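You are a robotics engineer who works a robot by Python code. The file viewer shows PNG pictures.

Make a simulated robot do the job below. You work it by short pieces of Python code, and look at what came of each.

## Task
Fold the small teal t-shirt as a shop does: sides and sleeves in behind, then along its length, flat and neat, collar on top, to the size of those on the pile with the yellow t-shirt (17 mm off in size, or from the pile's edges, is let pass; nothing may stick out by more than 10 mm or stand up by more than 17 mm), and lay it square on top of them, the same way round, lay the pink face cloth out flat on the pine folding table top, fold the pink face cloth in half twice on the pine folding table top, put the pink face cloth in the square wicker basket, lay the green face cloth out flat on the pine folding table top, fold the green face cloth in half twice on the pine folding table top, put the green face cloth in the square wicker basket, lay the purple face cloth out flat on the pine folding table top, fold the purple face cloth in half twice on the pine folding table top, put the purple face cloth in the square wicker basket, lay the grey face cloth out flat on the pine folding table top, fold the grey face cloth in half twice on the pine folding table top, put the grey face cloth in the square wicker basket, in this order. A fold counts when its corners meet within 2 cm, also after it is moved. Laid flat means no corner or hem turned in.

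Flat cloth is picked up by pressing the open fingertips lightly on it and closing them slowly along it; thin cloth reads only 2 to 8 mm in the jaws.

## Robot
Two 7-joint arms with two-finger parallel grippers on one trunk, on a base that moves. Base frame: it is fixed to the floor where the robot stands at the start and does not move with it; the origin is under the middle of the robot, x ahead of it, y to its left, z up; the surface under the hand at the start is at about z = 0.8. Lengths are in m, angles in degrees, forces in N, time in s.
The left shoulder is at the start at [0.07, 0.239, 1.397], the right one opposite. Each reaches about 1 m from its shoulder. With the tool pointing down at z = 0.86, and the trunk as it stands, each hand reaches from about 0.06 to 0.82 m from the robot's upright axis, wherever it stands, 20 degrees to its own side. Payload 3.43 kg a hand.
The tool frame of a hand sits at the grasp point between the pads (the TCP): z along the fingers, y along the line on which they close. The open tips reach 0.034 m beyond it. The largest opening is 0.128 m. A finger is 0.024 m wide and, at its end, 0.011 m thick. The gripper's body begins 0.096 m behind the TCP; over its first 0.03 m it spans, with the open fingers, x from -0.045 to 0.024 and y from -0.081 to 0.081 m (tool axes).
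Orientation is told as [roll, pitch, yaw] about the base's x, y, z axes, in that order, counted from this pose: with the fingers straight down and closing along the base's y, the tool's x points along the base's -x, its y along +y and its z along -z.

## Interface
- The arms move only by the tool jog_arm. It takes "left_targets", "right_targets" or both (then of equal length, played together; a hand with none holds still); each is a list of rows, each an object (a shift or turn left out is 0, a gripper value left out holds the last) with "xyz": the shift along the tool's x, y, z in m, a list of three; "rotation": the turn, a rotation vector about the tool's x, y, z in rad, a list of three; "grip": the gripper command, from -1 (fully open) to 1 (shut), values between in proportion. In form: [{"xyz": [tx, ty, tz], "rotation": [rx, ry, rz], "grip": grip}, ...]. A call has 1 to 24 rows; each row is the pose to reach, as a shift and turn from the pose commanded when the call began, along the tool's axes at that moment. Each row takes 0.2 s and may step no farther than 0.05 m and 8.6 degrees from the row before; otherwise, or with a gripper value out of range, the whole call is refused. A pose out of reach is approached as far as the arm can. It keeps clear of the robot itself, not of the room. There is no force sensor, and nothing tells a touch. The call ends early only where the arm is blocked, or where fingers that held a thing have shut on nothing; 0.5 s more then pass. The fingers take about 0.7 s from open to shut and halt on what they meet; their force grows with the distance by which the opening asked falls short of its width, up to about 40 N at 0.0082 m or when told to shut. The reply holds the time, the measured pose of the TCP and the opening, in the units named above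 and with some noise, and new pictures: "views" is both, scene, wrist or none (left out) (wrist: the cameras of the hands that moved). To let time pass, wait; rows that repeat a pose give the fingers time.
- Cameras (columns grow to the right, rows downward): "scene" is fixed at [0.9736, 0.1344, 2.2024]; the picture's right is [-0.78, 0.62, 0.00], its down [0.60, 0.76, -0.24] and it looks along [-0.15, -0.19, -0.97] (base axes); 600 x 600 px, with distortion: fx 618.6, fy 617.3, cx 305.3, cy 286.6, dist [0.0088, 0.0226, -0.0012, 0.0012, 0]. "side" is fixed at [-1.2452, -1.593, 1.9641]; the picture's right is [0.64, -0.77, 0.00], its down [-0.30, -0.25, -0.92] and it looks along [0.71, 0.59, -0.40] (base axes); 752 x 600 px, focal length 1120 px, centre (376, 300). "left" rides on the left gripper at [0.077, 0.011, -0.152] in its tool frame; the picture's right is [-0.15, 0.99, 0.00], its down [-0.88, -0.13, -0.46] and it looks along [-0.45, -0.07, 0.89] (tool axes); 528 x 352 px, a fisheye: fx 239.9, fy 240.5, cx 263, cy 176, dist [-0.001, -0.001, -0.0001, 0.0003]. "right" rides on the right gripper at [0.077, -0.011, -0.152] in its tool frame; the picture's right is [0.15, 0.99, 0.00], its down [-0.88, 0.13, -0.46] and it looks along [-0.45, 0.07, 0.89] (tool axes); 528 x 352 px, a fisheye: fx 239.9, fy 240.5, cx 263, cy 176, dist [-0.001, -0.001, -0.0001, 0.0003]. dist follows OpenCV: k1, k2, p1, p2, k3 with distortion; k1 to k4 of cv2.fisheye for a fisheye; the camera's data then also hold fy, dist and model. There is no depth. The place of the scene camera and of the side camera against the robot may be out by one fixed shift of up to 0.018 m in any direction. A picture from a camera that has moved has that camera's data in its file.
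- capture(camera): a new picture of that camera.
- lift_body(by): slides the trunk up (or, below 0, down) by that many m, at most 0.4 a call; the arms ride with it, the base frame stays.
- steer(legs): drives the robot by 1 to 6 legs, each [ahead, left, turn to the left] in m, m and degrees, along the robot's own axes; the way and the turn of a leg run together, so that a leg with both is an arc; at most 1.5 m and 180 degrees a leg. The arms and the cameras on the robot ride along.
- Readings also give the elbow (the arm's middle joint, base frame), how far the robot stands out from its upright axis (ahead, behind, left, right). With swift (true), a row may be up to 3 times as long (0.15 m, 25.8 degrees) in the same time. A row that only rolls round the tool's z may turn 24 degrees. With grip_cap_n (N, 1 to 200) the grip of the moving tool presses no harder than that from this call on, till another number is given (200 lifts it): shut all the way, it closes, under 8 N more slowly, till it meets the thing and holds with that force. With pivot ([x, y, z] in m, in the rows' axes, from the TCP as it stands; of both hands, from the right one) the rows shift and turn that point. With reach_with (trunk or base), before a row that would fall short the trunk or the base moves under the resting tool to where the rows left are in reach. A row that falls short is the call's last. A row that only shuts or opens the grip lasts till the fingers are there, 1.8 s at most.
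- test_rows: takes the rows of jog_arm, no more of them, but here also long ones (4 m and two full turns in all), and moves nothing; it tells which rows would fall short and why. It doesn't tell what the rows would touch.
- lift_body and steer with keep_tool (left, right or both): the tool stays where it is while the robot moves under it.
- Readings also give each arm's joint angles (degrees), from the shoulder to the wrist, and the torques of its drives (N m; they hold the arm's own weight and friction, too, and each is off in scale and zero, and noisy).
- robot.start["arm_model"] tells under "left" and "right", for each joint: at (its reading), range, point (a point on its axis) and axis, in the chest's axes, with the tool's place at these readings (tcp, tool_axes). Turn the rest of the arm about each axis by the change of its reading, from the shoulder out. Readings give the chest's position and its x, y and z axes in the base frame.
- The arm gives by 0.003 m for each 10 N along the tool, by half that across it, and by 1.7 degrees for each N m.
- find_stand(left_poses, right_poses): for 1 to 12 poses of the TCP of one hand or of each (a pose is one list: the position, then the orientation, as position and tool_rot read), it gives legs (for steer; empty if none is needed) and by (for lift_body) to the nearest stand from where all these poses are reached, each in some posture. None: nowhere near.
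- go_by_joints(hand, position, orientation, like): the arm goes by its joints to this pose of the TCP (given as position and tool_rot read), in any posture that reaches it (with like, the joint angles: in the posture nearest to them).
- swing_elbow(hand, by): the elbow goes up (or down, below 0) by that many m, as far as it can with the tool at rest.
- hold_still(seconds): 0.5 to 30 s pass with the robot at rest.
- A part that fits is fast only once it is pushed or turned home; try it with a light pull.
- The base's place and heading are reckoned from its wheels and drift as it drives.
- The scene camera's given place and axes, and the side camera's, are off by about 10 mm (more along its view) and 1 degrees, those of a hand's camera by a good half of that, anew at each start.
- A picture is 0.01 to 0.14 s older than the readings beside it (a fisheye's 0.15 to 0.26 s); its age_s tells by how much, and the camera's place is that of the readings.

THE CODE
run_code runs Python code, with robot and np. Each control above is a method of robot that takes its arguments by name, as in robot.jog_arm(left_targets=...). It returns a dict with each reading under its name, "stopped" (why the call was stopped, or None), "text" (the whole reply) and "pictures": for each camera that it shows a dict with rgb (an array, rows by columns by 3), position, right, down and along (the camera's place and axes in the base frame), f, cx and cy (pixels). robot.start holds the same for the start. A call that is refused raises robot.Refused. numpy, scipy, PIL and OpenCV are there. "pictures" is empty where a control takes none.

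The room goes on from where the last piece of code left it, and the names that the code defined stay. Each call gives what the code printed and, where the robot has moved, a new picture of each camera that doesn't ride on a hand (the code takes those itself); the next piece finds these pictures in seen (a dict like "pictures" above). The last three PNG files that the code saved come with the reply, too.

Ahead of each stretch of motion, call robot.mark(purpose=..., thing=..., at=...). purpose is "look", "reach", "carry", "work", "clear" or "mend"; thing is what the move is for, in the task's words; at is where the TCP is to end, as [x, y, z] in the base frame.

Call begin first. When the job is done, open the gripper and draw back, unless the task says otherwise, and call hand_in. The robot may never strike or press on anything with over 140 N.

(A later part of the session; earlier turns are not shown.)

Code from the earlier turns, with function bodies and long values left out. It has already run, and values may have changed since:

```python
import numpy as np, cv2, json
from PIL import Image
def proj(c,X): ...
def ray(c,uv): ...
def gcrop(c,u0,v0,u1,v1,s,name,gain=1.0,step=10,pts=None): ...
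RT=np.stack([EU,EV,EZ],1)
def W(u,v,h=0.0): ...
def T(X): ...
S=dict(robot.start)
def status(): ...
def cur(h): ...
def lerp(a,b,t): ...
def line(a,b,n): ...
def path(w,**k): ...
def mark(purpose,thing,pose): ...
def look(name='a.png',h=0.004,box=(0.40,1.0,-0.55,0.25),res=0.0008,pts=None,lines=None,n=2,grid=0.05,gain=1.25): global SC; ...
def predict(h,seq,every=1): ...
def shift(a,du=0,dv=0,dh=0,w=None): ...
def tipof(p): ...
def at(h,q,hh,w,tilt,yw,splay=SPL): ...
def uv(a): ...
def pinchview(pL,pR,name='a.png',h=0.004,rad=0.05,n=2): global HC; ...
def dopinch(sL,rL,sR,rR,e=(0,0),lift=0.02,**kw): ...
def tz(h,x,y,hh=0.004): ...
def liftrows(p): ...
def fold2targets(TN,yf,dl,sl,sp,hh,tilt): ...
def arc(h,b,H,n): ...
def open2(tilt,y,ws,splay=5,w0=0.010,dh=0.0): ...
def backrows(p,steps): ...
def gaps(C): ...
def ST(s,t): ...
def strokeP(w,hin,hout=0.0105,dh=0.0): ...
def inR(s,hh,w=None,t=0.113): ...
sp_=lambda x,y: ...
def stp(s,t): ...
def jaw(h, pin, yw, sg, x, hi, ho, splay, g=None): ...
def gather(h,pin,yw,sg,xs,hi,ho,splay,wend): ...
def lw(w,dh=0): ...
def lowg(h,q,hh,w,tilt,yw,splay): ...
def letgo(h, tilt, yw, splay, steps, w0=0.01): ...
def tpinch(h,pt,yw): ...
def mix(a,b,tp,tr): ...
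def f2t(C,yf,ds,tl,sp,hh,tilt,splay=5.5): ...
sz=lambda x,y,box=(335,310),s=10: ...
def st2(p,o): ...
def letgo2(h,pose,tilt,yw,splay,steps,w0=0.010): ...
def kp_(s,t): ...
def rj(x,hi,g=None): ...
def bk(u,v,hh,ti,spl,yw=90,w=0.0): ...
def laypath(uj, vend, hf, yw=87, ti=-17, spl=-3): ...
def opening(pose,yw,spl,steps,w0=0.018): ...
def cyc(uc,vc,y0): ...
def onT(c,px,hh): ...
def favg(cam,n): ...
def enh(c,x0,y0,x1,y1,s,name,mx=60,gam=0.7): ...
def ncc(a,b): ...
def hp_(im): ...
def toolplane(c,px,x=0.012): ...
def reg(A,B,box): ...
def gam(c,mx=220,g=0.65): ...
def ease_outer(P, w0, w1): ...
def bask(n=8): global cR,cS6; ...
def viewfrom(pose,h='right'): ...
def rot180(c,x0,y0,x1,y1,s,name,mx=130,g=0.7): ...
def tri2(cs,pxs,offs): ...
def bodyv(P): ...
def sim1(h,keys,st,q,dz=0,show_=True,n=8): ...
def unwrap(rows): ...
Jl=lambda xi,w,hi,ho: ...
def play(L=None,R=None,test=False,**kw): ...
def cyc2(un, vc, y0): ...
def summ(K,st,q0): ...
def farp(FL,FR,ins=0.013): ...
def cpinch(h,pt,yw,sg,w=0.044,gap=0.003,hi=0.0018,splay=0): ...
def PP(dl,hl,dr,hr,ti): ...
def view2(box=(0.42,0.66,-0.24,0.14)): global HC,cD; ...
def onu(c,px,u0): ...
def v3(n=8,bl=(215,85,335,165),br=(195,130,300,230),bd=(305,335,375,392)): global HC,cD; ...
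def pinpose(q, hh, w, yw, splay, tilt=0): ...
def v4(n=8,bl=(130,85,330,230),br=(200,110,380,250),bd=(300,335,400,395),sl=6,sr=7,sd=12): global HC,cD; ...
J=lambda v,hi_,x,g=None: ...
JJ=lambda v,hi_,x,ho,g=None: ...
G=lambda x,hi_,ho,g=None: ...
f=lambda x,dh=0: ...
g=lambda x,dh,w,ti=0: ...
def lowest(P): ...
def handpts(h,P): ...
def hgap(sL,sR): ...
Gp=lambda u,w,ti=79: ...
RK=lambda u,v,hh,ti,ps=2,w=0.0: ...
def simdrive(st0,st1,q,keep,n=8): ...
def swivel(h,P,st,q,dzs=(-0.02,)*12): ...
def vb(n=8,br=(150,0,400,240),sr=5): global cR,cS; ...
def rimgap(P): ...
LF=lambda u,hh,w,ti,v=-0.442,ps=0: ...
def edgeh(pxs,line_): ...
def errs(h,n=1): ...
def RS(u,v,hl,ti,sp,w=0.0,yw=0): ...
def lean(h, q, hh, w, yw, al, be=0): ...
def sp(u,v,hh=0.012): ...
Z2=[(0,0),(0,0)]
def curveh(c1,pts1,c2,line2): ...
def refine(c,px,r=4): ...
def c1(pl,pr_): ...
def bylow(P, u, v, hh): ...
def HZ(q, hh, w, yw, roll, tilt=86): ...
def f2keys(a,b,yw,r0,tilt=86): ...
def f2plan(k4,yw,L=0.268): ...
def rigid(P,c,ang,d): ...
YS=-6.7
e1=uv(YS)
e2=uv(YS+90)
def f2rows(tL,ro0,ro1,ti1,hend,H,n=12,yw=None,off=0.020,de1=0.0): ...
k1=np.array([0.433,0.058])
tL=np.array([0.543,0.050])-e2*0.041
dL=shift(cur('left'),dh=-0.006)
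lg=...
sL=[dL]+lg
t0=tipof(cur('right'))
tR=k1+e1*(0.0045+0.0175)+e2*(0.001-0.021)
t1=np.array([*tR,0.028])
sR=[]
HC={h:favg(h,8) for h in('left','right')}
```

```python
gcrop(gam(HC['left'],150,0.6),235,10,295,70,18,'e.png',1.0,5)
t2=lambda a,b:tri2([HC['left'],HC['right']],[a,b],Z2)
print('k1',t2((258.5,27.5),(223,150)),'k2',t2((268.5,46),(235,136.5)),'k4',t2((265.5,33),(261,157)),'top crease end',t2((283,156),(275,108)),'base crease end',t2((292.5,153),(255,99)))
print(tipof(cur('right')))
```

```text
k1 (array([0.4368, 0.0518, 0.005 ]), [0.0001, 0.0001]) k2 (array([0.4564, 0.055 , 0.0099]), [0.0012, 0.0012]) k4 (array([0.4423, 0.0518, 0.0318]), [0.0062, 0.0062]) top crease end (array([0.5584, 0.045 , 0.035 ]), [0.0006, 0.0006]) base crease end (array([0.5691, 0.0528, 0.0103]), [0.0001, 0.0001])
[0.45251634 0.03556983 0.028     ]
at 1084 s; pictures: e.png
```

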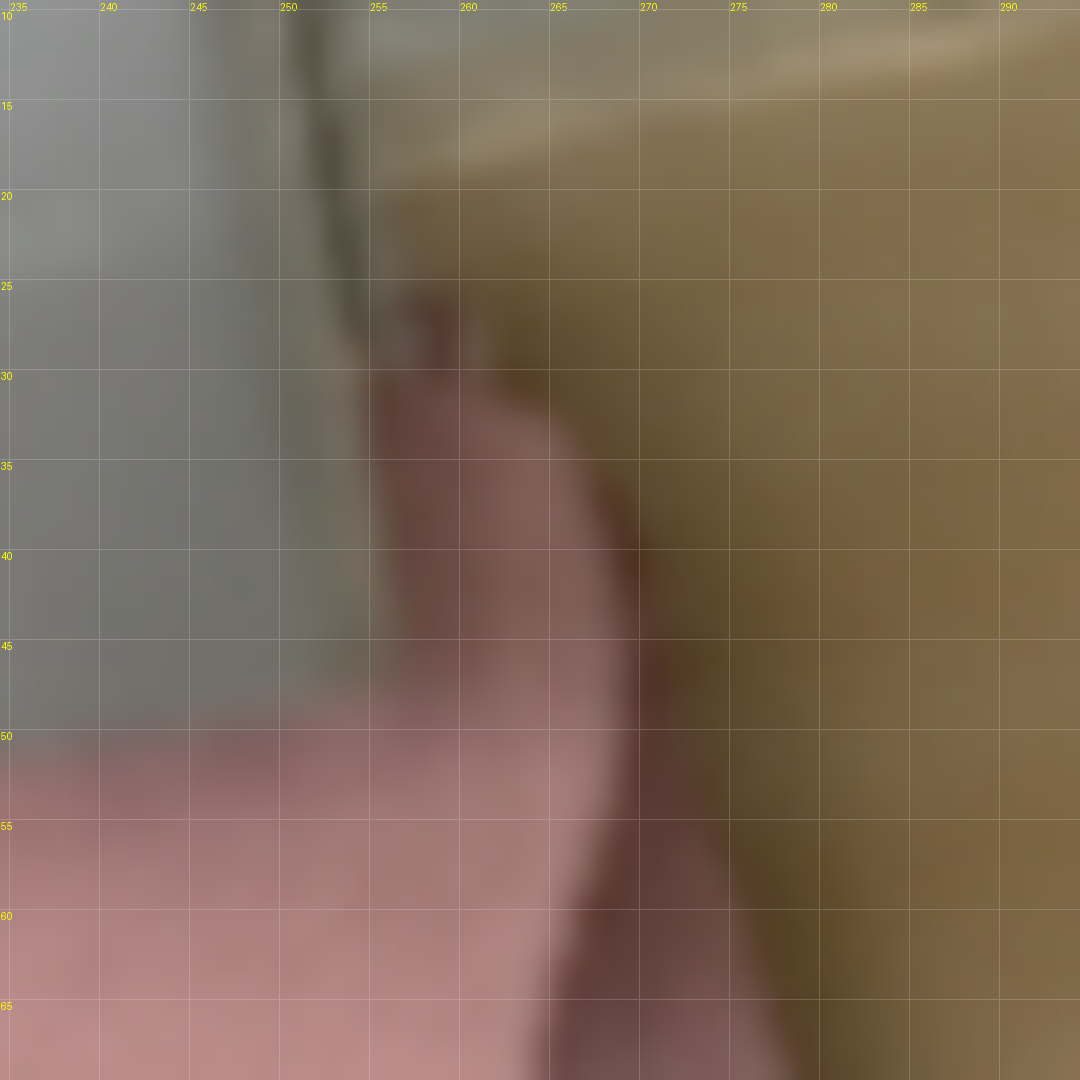

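```python
def bylow2(P,q,hh):
    # P moved so that the middle of its lowest fingertip edge lies at q, hh
    p,R,w=P;c_=[T(p+R@np.array([0,y*(w/2+0.011),0.034])) for y in(-1,1)];l=min(c_,key=lambda t:t[2]);return shift(P,q[0]-l[0],q[1]-l[1],hh-lowest(P)[2])
P0=at('left',(0.53,0.0),0.03,0.02,-16,YS+90,0);edge=np.array([0.5335,0.055])
S0=bylow2(P0,edge-e2*0.052,0.0185);S1=bylow2(P0,edge-e2*0.006,0.0175);S2=bylow2(P0,edge+e2*0.008,0.021)
sL=path([cur('left'),shift(S0,dh=0.028),S0],step=0.02)+line(S0,S1,5)+[S2]
R1=shift(cur('right'),*(e2*0.003),-0.001);sR=[R1]*len(sL)
t1=tipof(R1)
oR=[HZ(t1[:2]+e2*a-e1*b,t1[2]+dh,w,YS,ro,84) for a,b,dh,w,ro in((0,0,0.004,0.014,174),(0,0,0.008,0.022,176),(0.004,0,0.009,0.024,178),(0.014,0.002,0.009,0.024,178),(0.028,0.008,0.009,0.024,178),(0.036,0.022,0.009,0.026,176),(0.030,0.045,0.012,0.03,168))]
HL=at('left',np.array([0.495,-0.012]),0.06,0.04,0,YS+90,0)
oL=path([S2,shift(S2,*(e2*0.006),0.025),HL],step=0.02,nmin=7)
print(len(oL),hgap(sL+oL,sR+oR).min());predict('right',oR)
mark('work','pink face cloth',S2);r=play(sL,sR,grip_cap_n=20)
mark('clear','pink face cloth',oR[-1]);r=play(oL,oR,grip_cap_n=30);status()
HC={h:favg(h,8) for h in('left','right')}
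gcrop(gam(HC['left'],190,0.65),160,20,380,210,5,'e.png',1.0,10)
gcrop(gam(HC['right'],190,0.65),190,100,320,260,7,'f.png',1.0,10)
look('a.png',h=0.008,box=(0.38,0.62,-0.14,0.12),res=0.00025,n=8,grid=0.02)
```

```text
7 0.051
right elbow v range -0.25 -0.21 h min 0.18 end [ 0.17 -0.21  0.18] q [10, -3, -97, 74, -71, -100, -153] res 0.0001
left tcp [ 0.4959 -0.0114  0.0943] err [0.9 0.6 0.3] ori [-6.4 -0.  -0.1] w 0.038 elbow [0.37 0.3  0.27] q [38, 15, -67, 104, 42, -104, 65]
right tcp [0.3782 0.0782 0.0424] err [ 0.1  0.6 -0.2] ori [-102.7   -6.5  -83.8] w 0.0299 elbow [ 0.17 -0.21  0.18] q [10, -3, -98, 75, -71, -101, -153]
t 1088.8 stopped None chest z 1.3959
at 1089 s; pictures: scene, side, e.png, f.png, a.png
```

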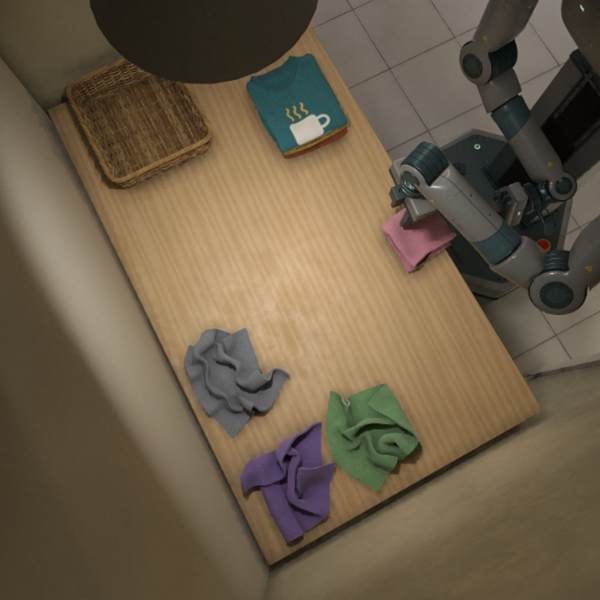

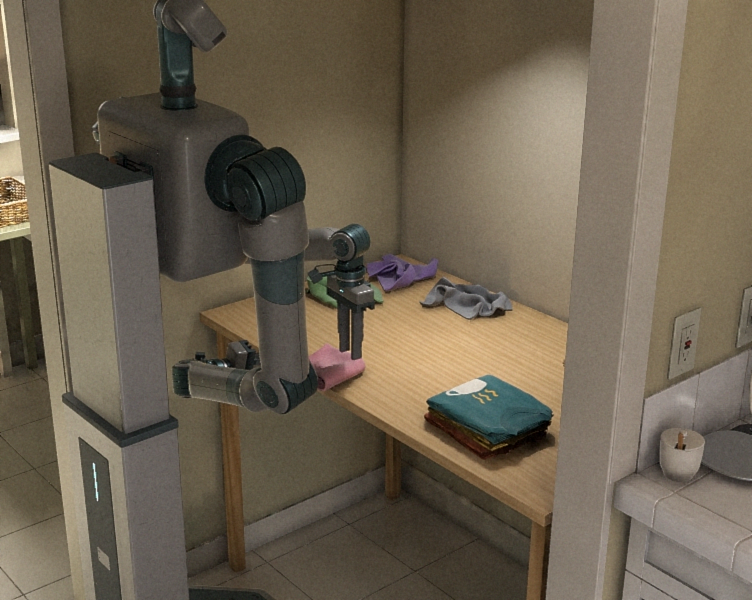

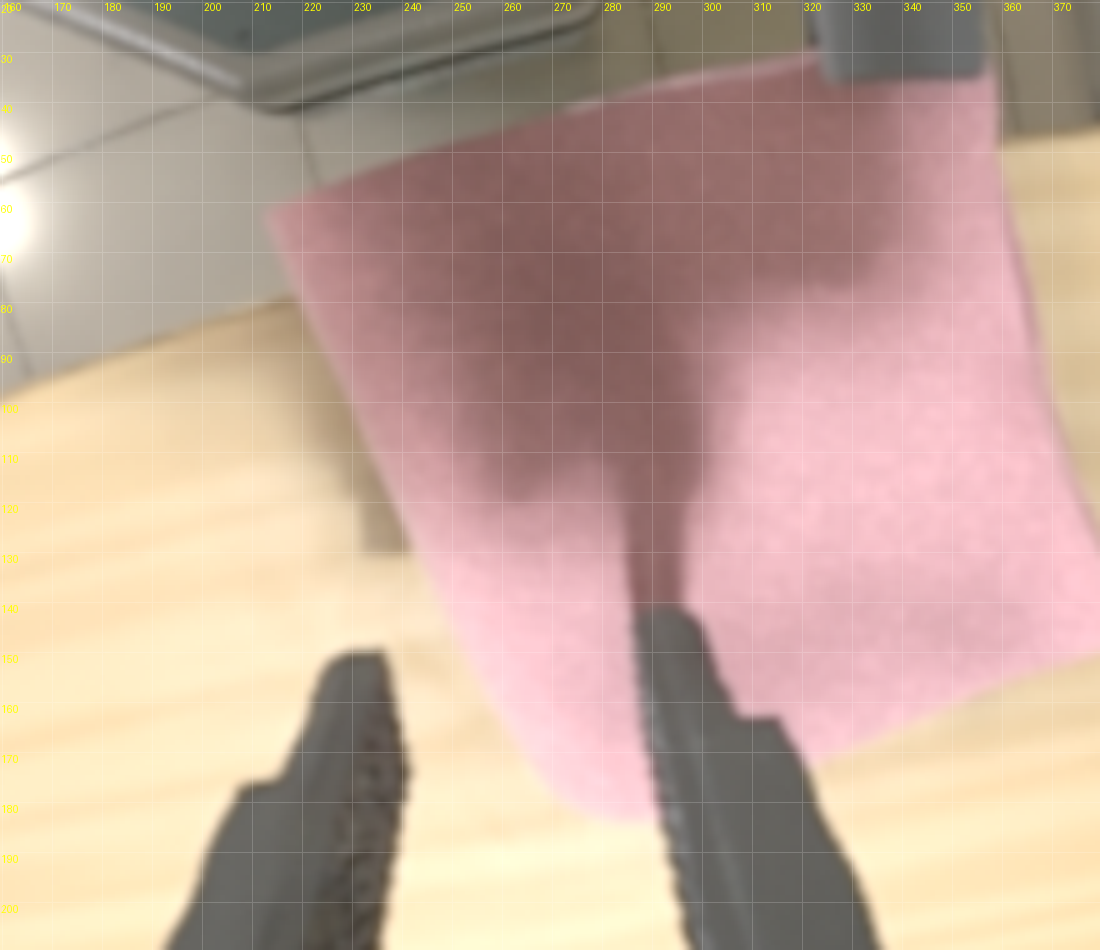

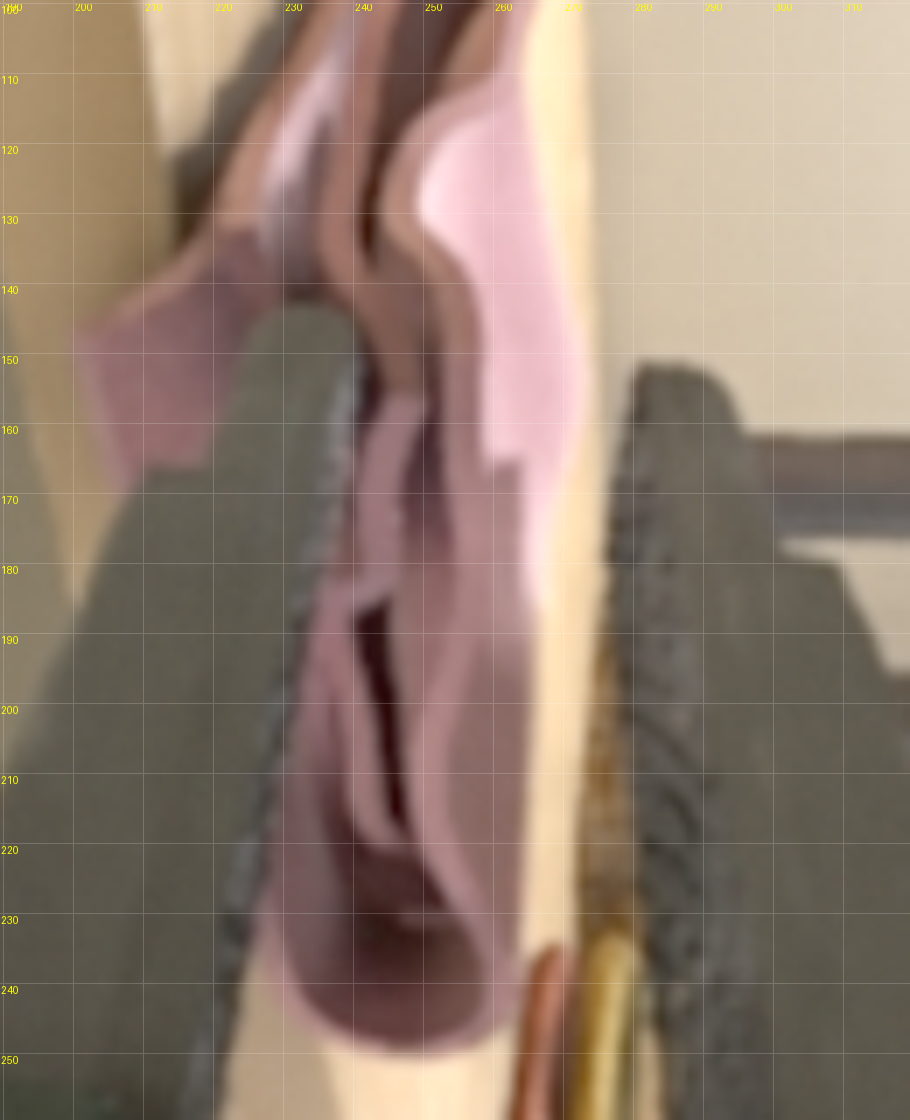

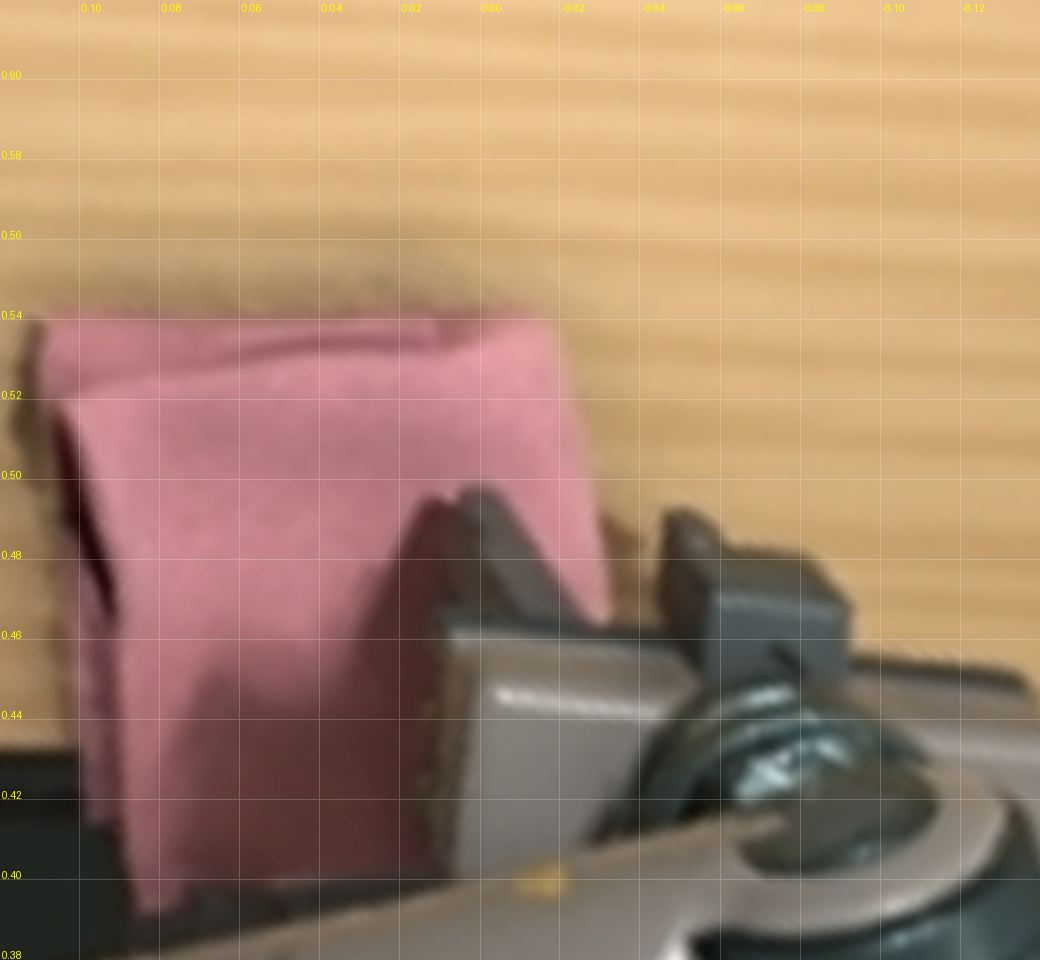

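```python
gcrop(gam(HC['left'],190,0.65),300,0,420,170,6,'e.png',1.0,10)
gcrop(gam(HC['right'],190,0.65),190,60,300,200,8,'f.png',1.0,10)
SC=favg('scene',20);p=proj(SC,W(0.42,0.09,0.02))[0].astype(int);gcrop(gam(SC,200,0.7),p[0]-25,p[1]-25,p[0]+25,p[1]+25,20,'s.png',1.0,5)
print(tipof(cur('right')),lowest(cur('right')))
```

```text
[0.41167379 0.07359465 0.039     ] [0.40803582 0.0676464  0.01122621]
at 1089 s; pictures: e.png, f.png, s.png
```

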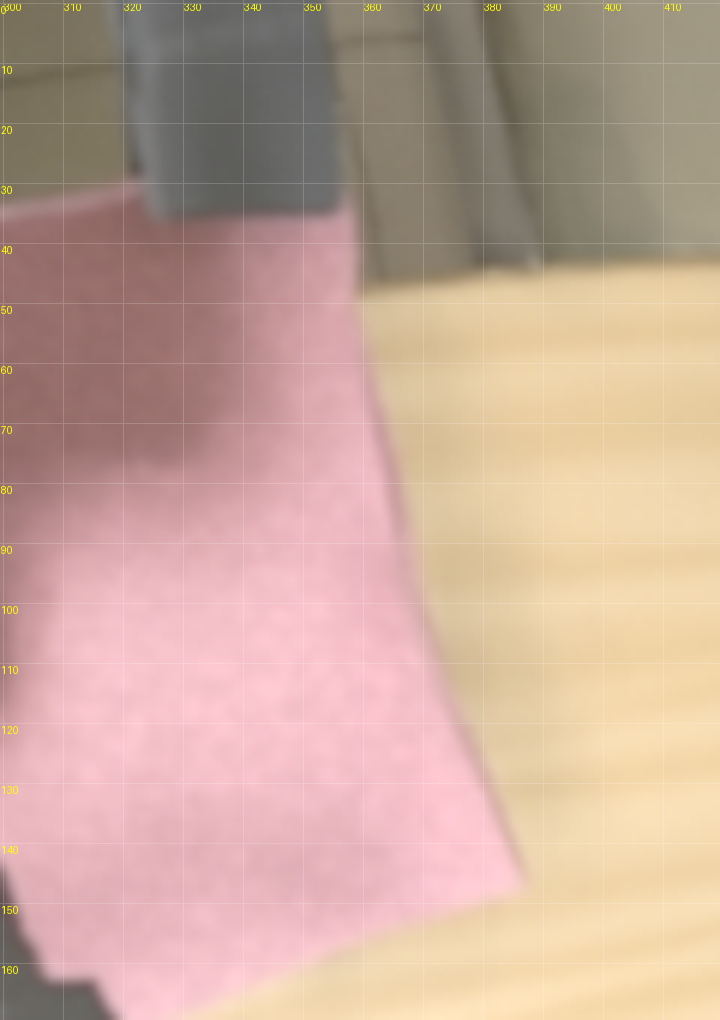

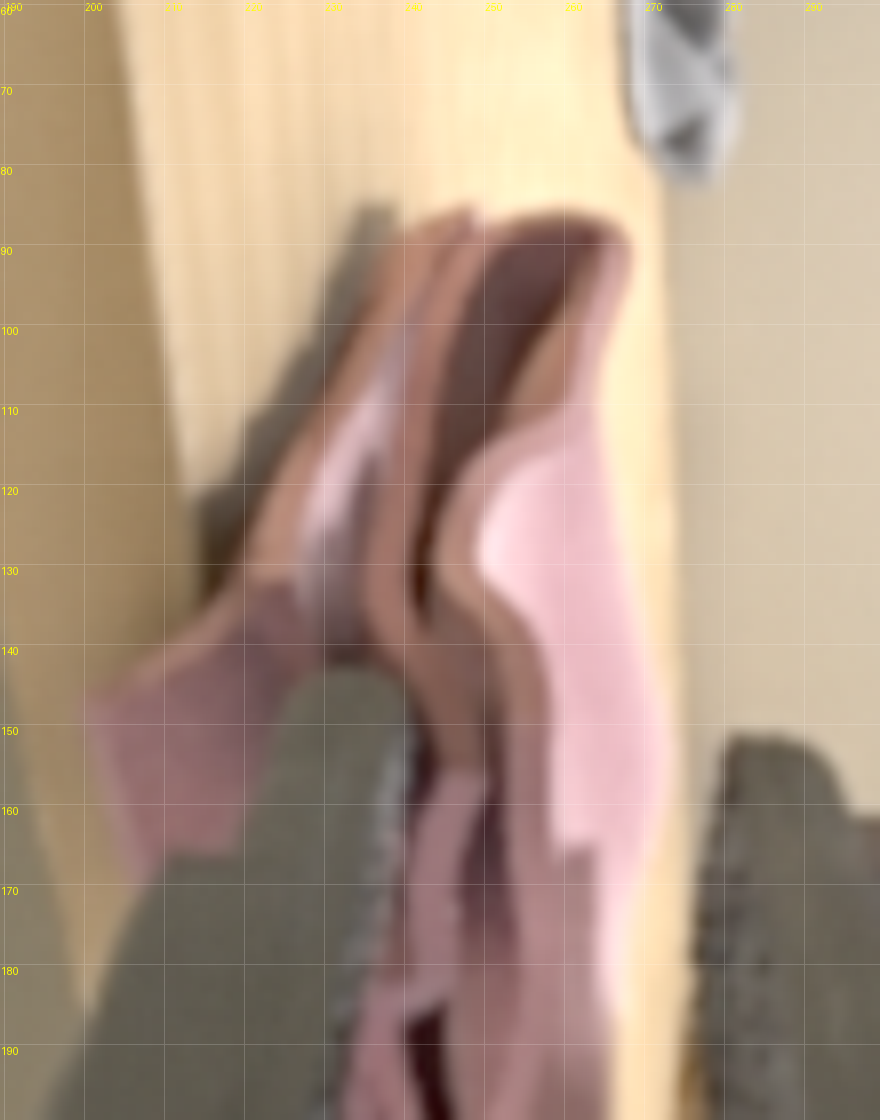

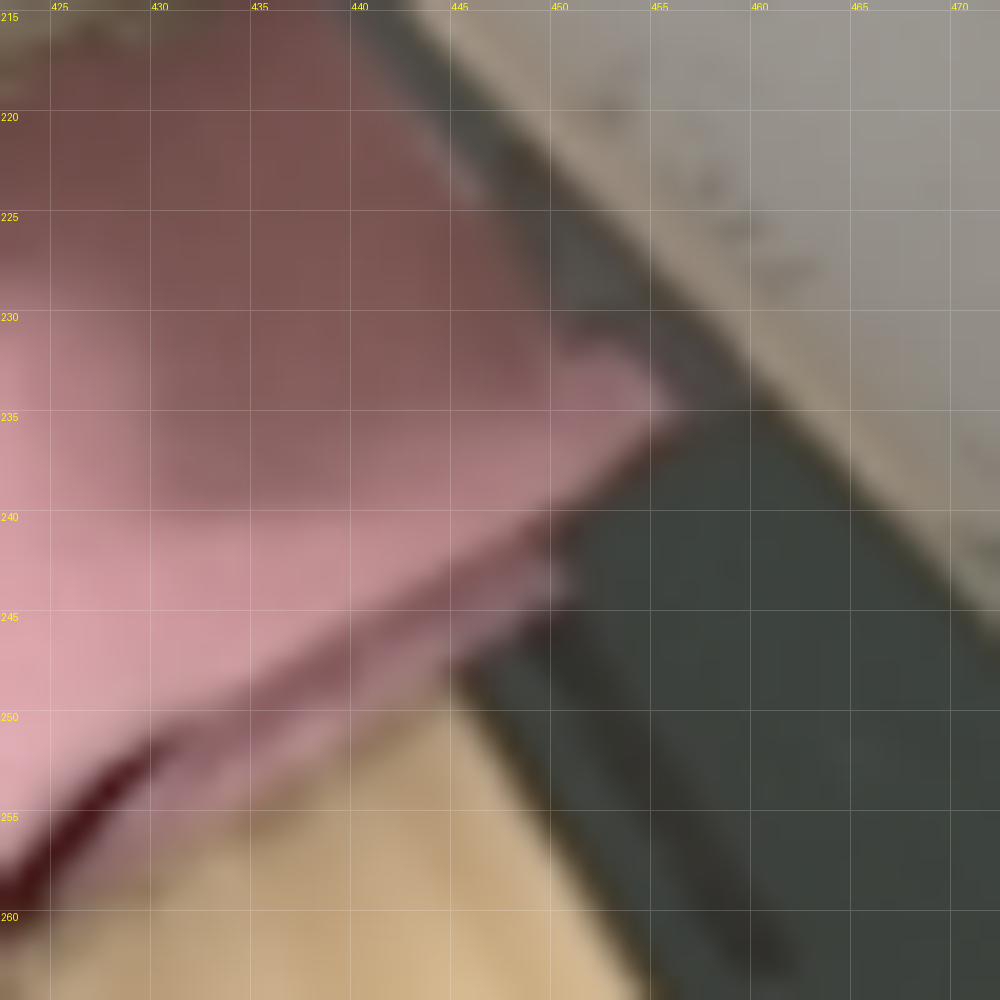

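```python
Of=[(0,0),(0.004,-0.002)]
print('k4',tri2([HC['right'],SC],[(260.5,165.5),(456.5,235)],Of))
print('k1',tri2([HC['right'],SC],[(200.5,146.5),(451,244)],Of),'k2?',tri2([HC['right'],SC],[(223,132.5),(451,244)],Of))
def onv(c,px,v):
    d=ray(c,px)[0]@RT;p=T(c['position']);return (p+d*(v-p[1])/d[1]).round(4)
for v_ in(0.08,0.09,0.10): print(v_,'k3',onv(HC['right'],(247,156.5),v_),'k2',onv(HC['right'],(223,132.5),v_),'k1',onv(HC['right'],(200.5,146.5),v_))
print('top crease',tri2([HC['left'],HC['right']],[(387.5,147),(262,87)],Z2),'base crease',tri2([HC['right'],SC],[(248,86),proj(SC,W(0.540,0.109,0.008))[0]],Of))
print(T(HC['right']['position']))
```

```text
k4 (array([0.396 , 0.0864, 0.0415]), [0.0073, 0.0073])
k1 (array([ 0.4043,  0.095 , -0.0036]), [0.004, 0.004]) k2? (array([0.4119, 0.0999, 0.0139]), [0.0016, 0.0016])
0.08 k3 [0.4064 0.08   0.0319] k2 [0.4545 0.08   0.0009] k1 [ 0.4257  0.08   -0.0126]
0.09 k3 [0.3885 0.09   0.0356] k2 [0.4311 0.09   0.0082] k1 [ 0.4056  0.09   -0.0038]
0.1 k3 [0.3706 0.1    0.0394] k2 [0.4077 0.1    0.0154] k1 [0.3855 0.1    0.005 ]
top crease (array([0.5252, 0.1079, 0.034 ]), [0.0015, 0.0015]) base crease (array([0.5371, 0.109 , 0.0144]), [0.0029, 0.0029])
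[0.24881544 0.16788033 0.06487557]
at 1089 s; pictures: none, as the robot has not moved
```

```python
t1=tipof(cur('right'))
a_=[HZ(t1[:2],hh,w,YS,172,84) for hh,w in((0.036,0.022),(0.033,0.014),(0.031,0.0),(0.031,0.0))]
b_=[HZ(t1[:2]+np.array([0.011,0.003])*f_,0.031+0.001*f_,0,YS,172,84) for f_ in(0.3,0.65,1,1)]
HL=at('left',(0.485,0.062),0.062,0.03,-3,88,0)
sL=path([cur('left'),HL],step=0.012,nmin=8)
print(hgap(sL,a_+b_).min())
mark('mend','pink face cloth',b_[-1]);r=play(sL,a_+b_,grip_cap_n=20);print(S['right_width'],errs('right'))
HC={h:favg(h,8) for h in('left','right')}
gcrop(gam(HC['left'],170,0.6),140,20,340,200,6,'e.png',1.0,10)
gcrop(gam(HC['right'],190,0.65),190,70,300,200,8,'f.png',1.0,10)
look('a.png',h=0.008,box=(0.38,0.58,-0.06,0.14),res=0.0002,n=8,grid=0.02)
```

```text
0.051
0.0046 [ 0.   1.1 -0.8]
at 1091 s; pictures: scene, side, e.png, f.png, a.png
```

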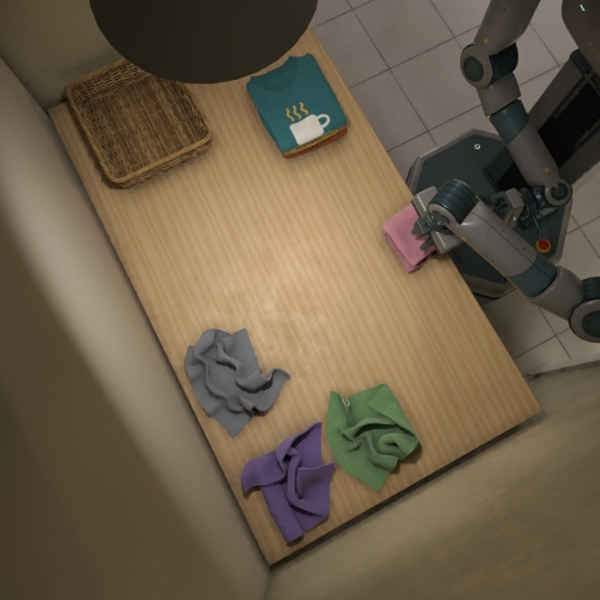

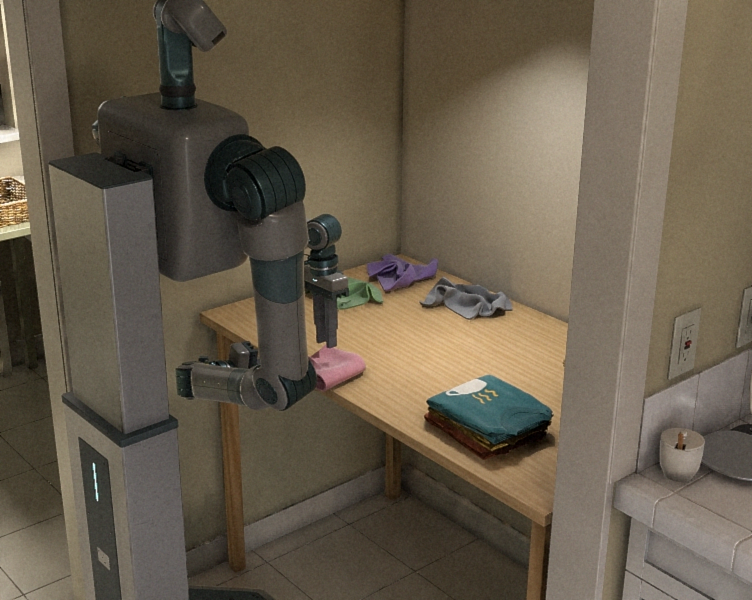

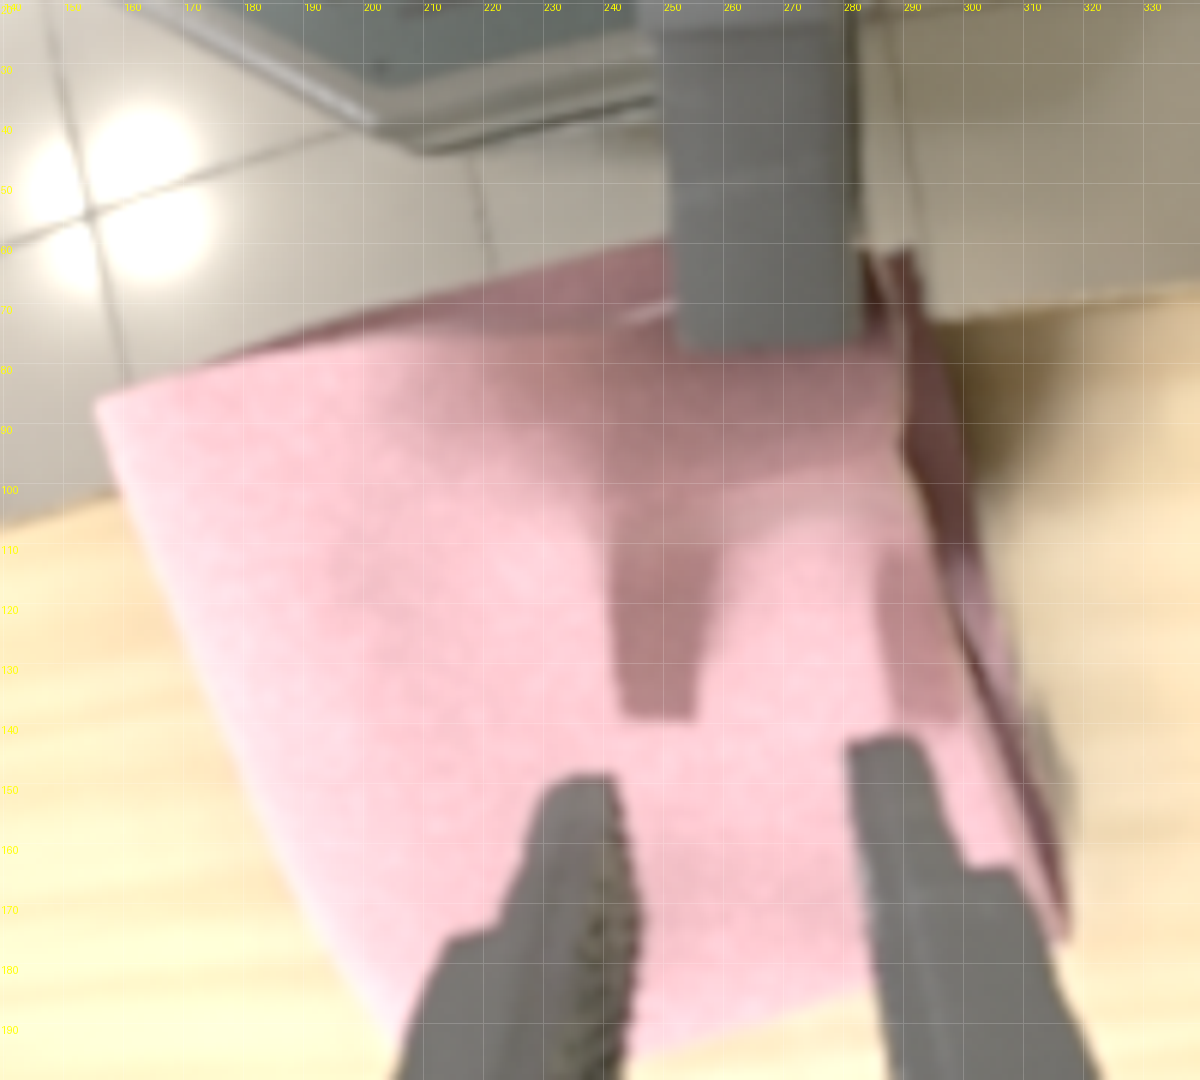

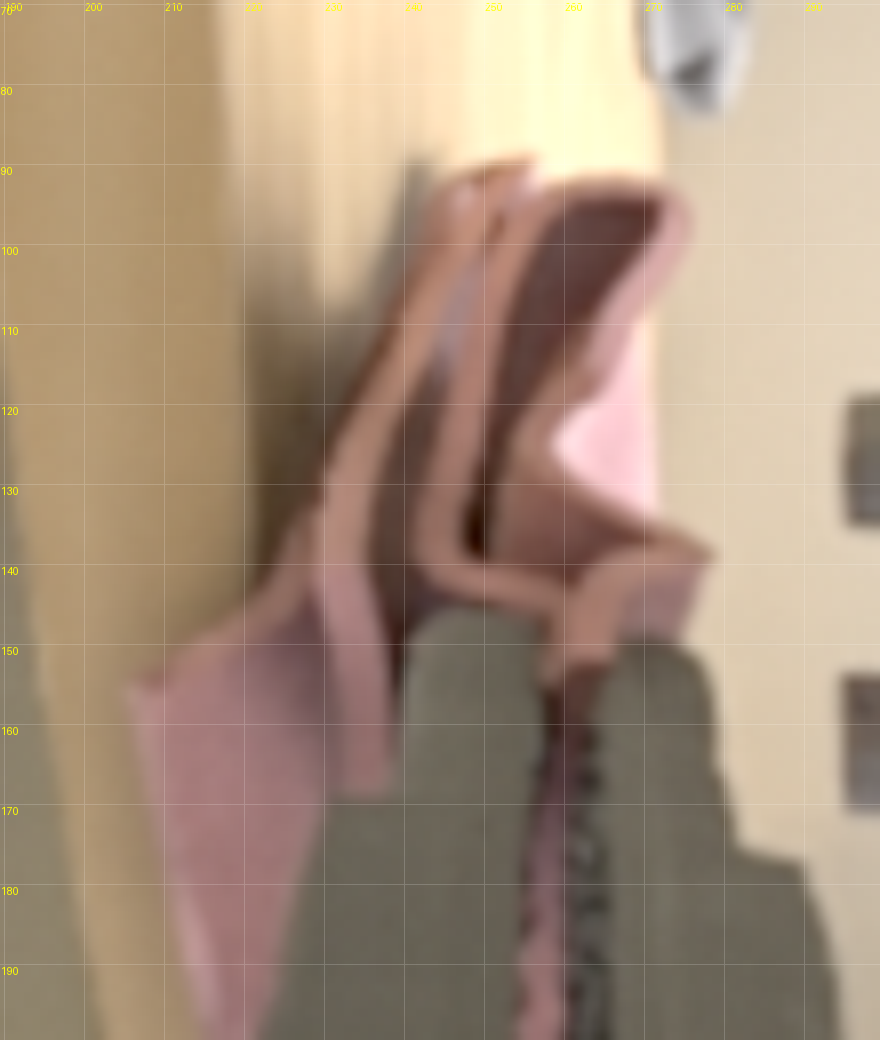

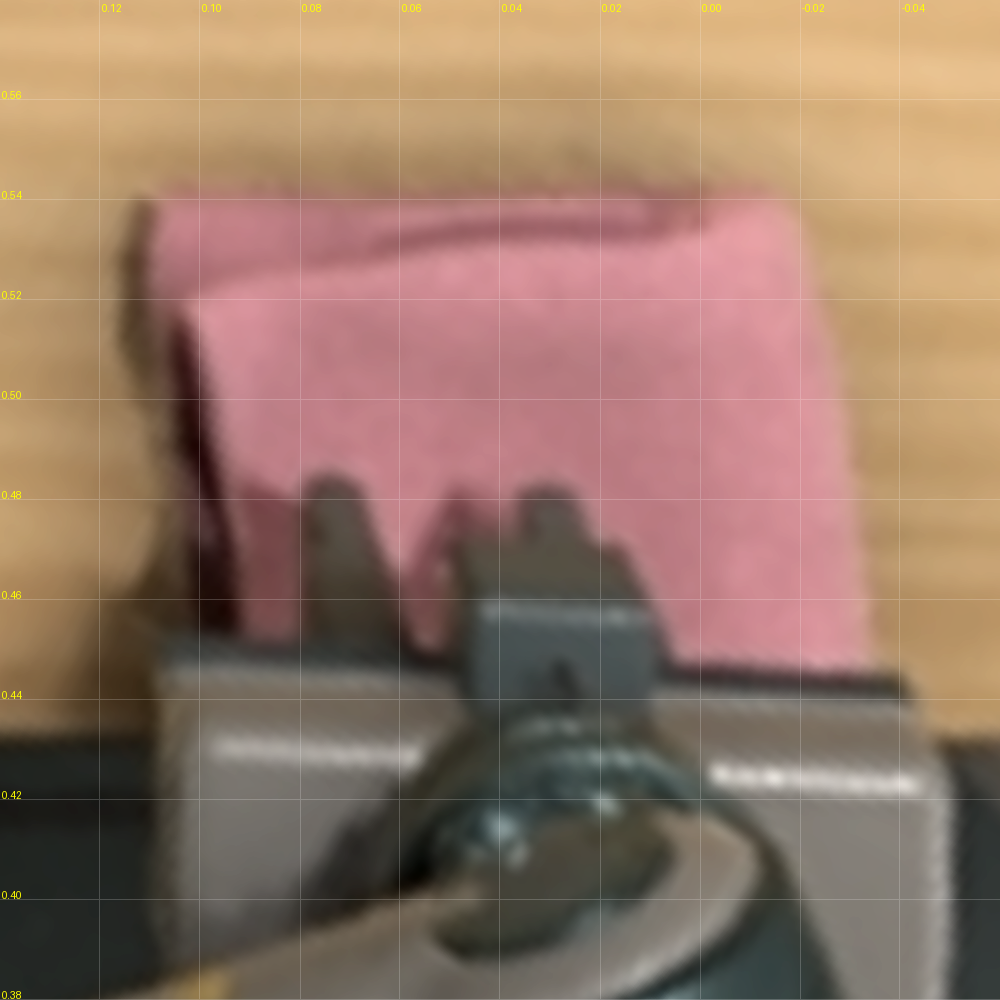

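```python
print('k2',tri2([HC['left'],HC['right']],[(291.5,61),(231.5,141)],Z2),'k1',tri2([HC['left'],HC['right']],[(284,61),(206.5,155.5)],Z2))
S0=at('left',(0.497,0.070),0.0235,0.03,-3,88,0);S1=shift(S0,du=0.012,dv=0.001)
sL=path([cur('left'),shift(S0,dh=0.015),S0],step=0.015)+line(S0,S1,4)
mark('mend','pink face cloth',S1);r=play(sL,None);print(errs('left'))
HC={h:favg(h,8) for h in('left','right')}
gcrop(gam(HC['left'],170,0.6),130,0,340,200,6,'e.png',1.0,10)
gcrop(gam(HC['right'],190,0.65),190,70,300,200,8,'f.png',1.0,10)
look('a.png',h=0.008,box=(0.38,0.58,-0.06,0.14),res=0.0002,n=8,grid=0.02)
```

```text
k2 (array([0.4138, 0.0985, 0.0139]), [0.0011, 0.0011]) k1 (array([ 0.4115,  0.0898, -0.0053]), [0.0038, 0.0038])
[0.1 0.9 0.3]
at 1094 s; pictures: scene, side, e.png, f.png, a.png
```

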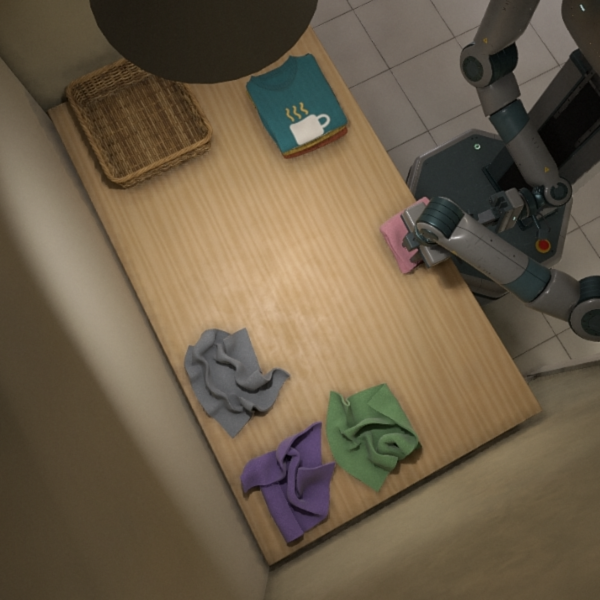

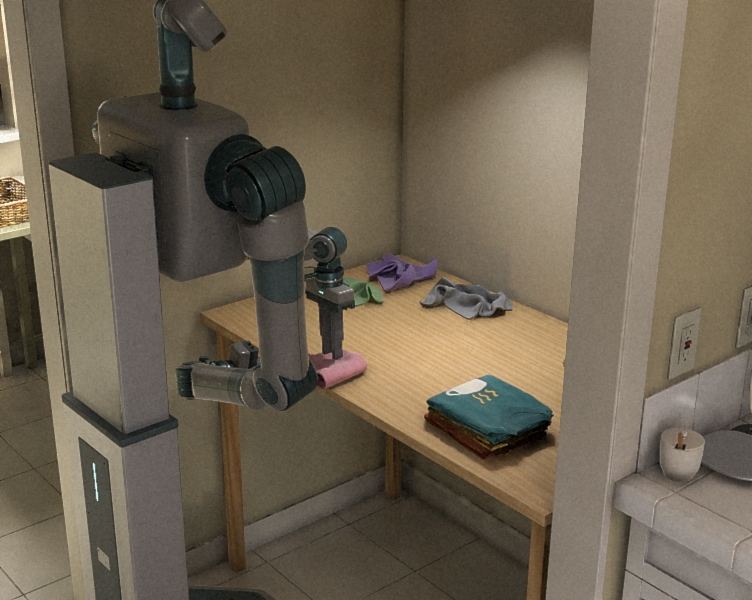

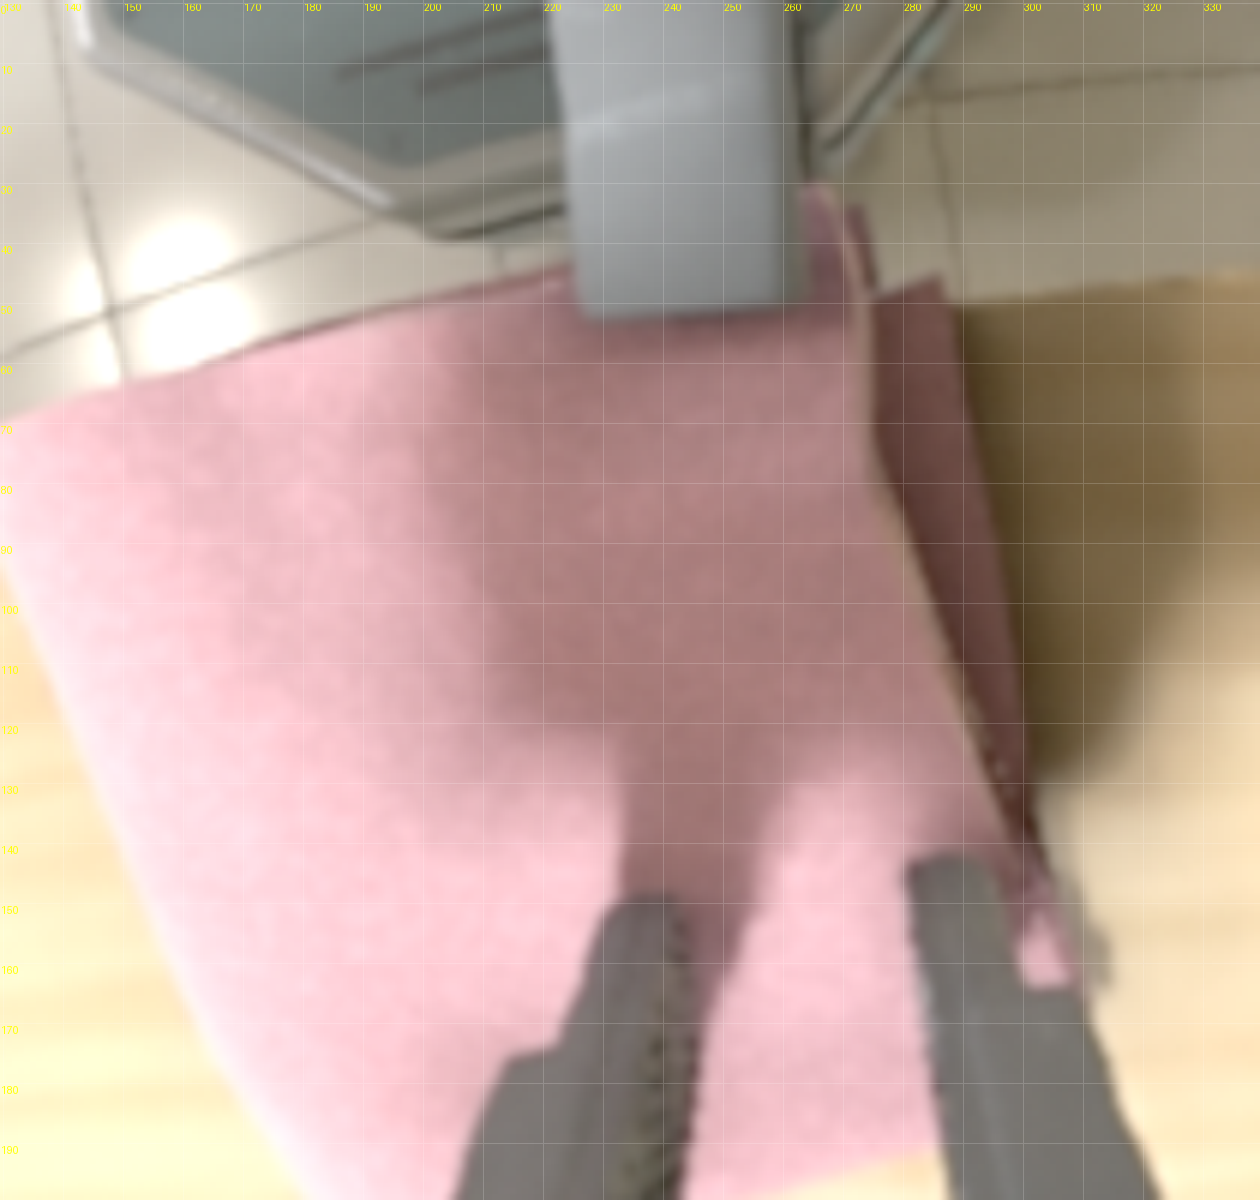

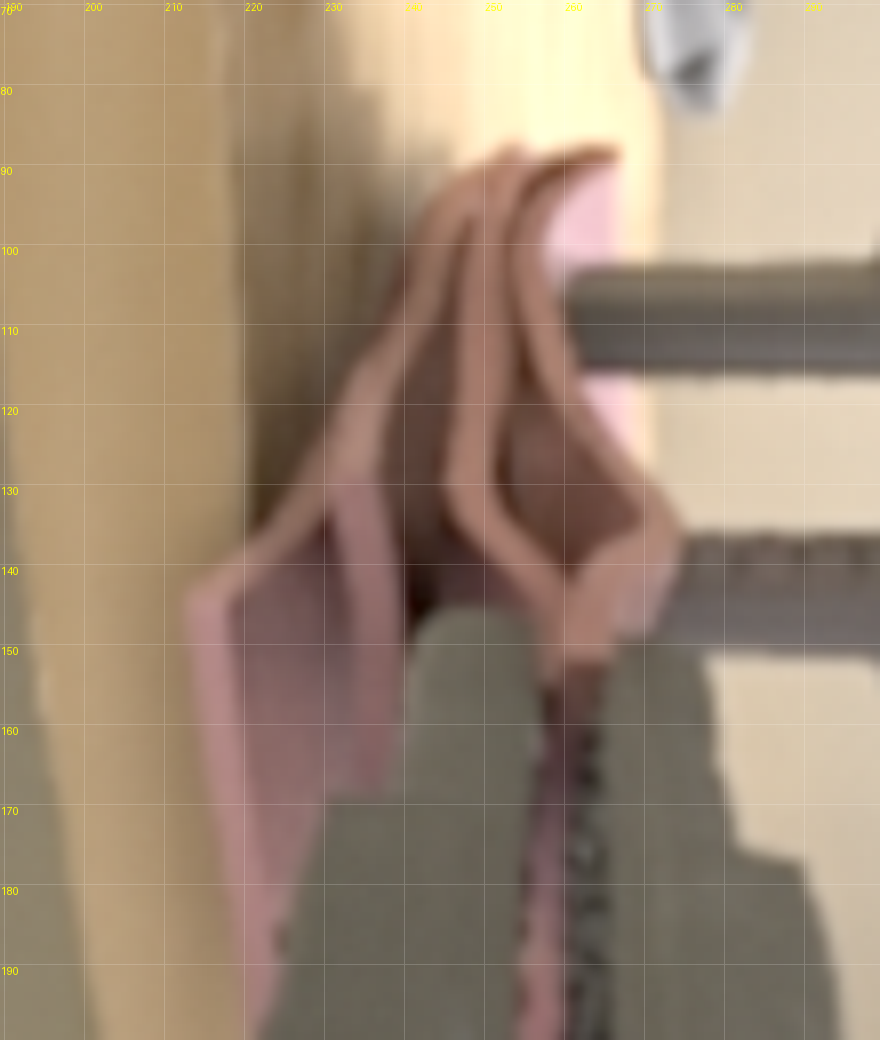

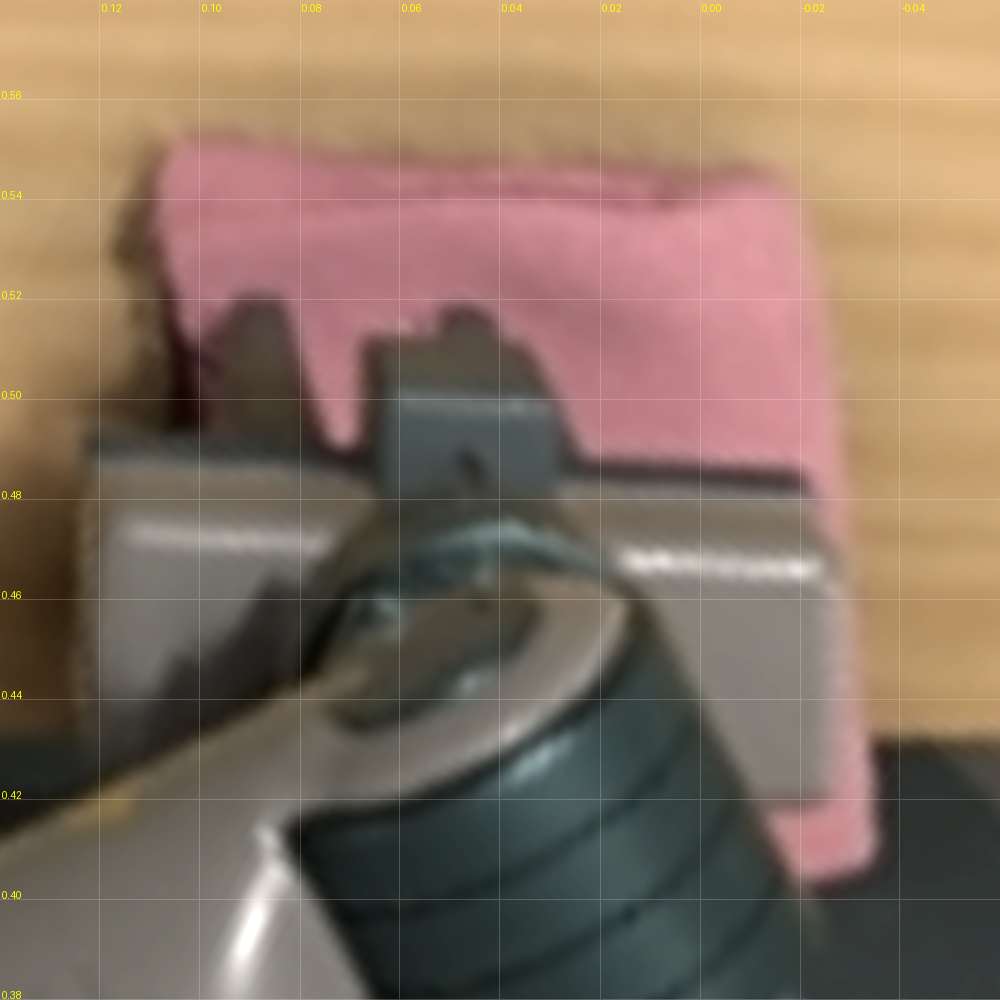

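```python
t1=tipof(cur('right'));PLn=shift(cur('left'),dh=-0.0085)
oR=[HZ(t1[:2]-e1*b+e2*a,t1[2]+dh,w,YS,ro,84) for a,b,dh,w,ro in((0,0,0,0,172),(0,0,0,0,172),(0,0.002,0.002,0.012,172),(0.001,0.006,0.004,0.020,172),(0.002,0.014,0.004,0.022,172),(0.002,0.026,0.002,0.024,170),(0,0.042,0.0,0.028,166))]
mark('clear','pink face cloth',oR[-1]);r=play([lerp(cur('left'),PLn,0.5),PLn],oR,grip_cap_n=30);print(errs('left'))
HC={h:favg(h,8) for h in('left','right')}
gcrop(gam(HC['left'],170,0.6),220,0,320,80,12,'e.png',1.0,5)
gcrop(gam(HC['right'],190,0.65),200,70,300,200,9,'f.png',1.0,5)
```

```text
[0.5 0.8 1.8]
at 1095 s; pictures: scene, side, e.png, f.png
```

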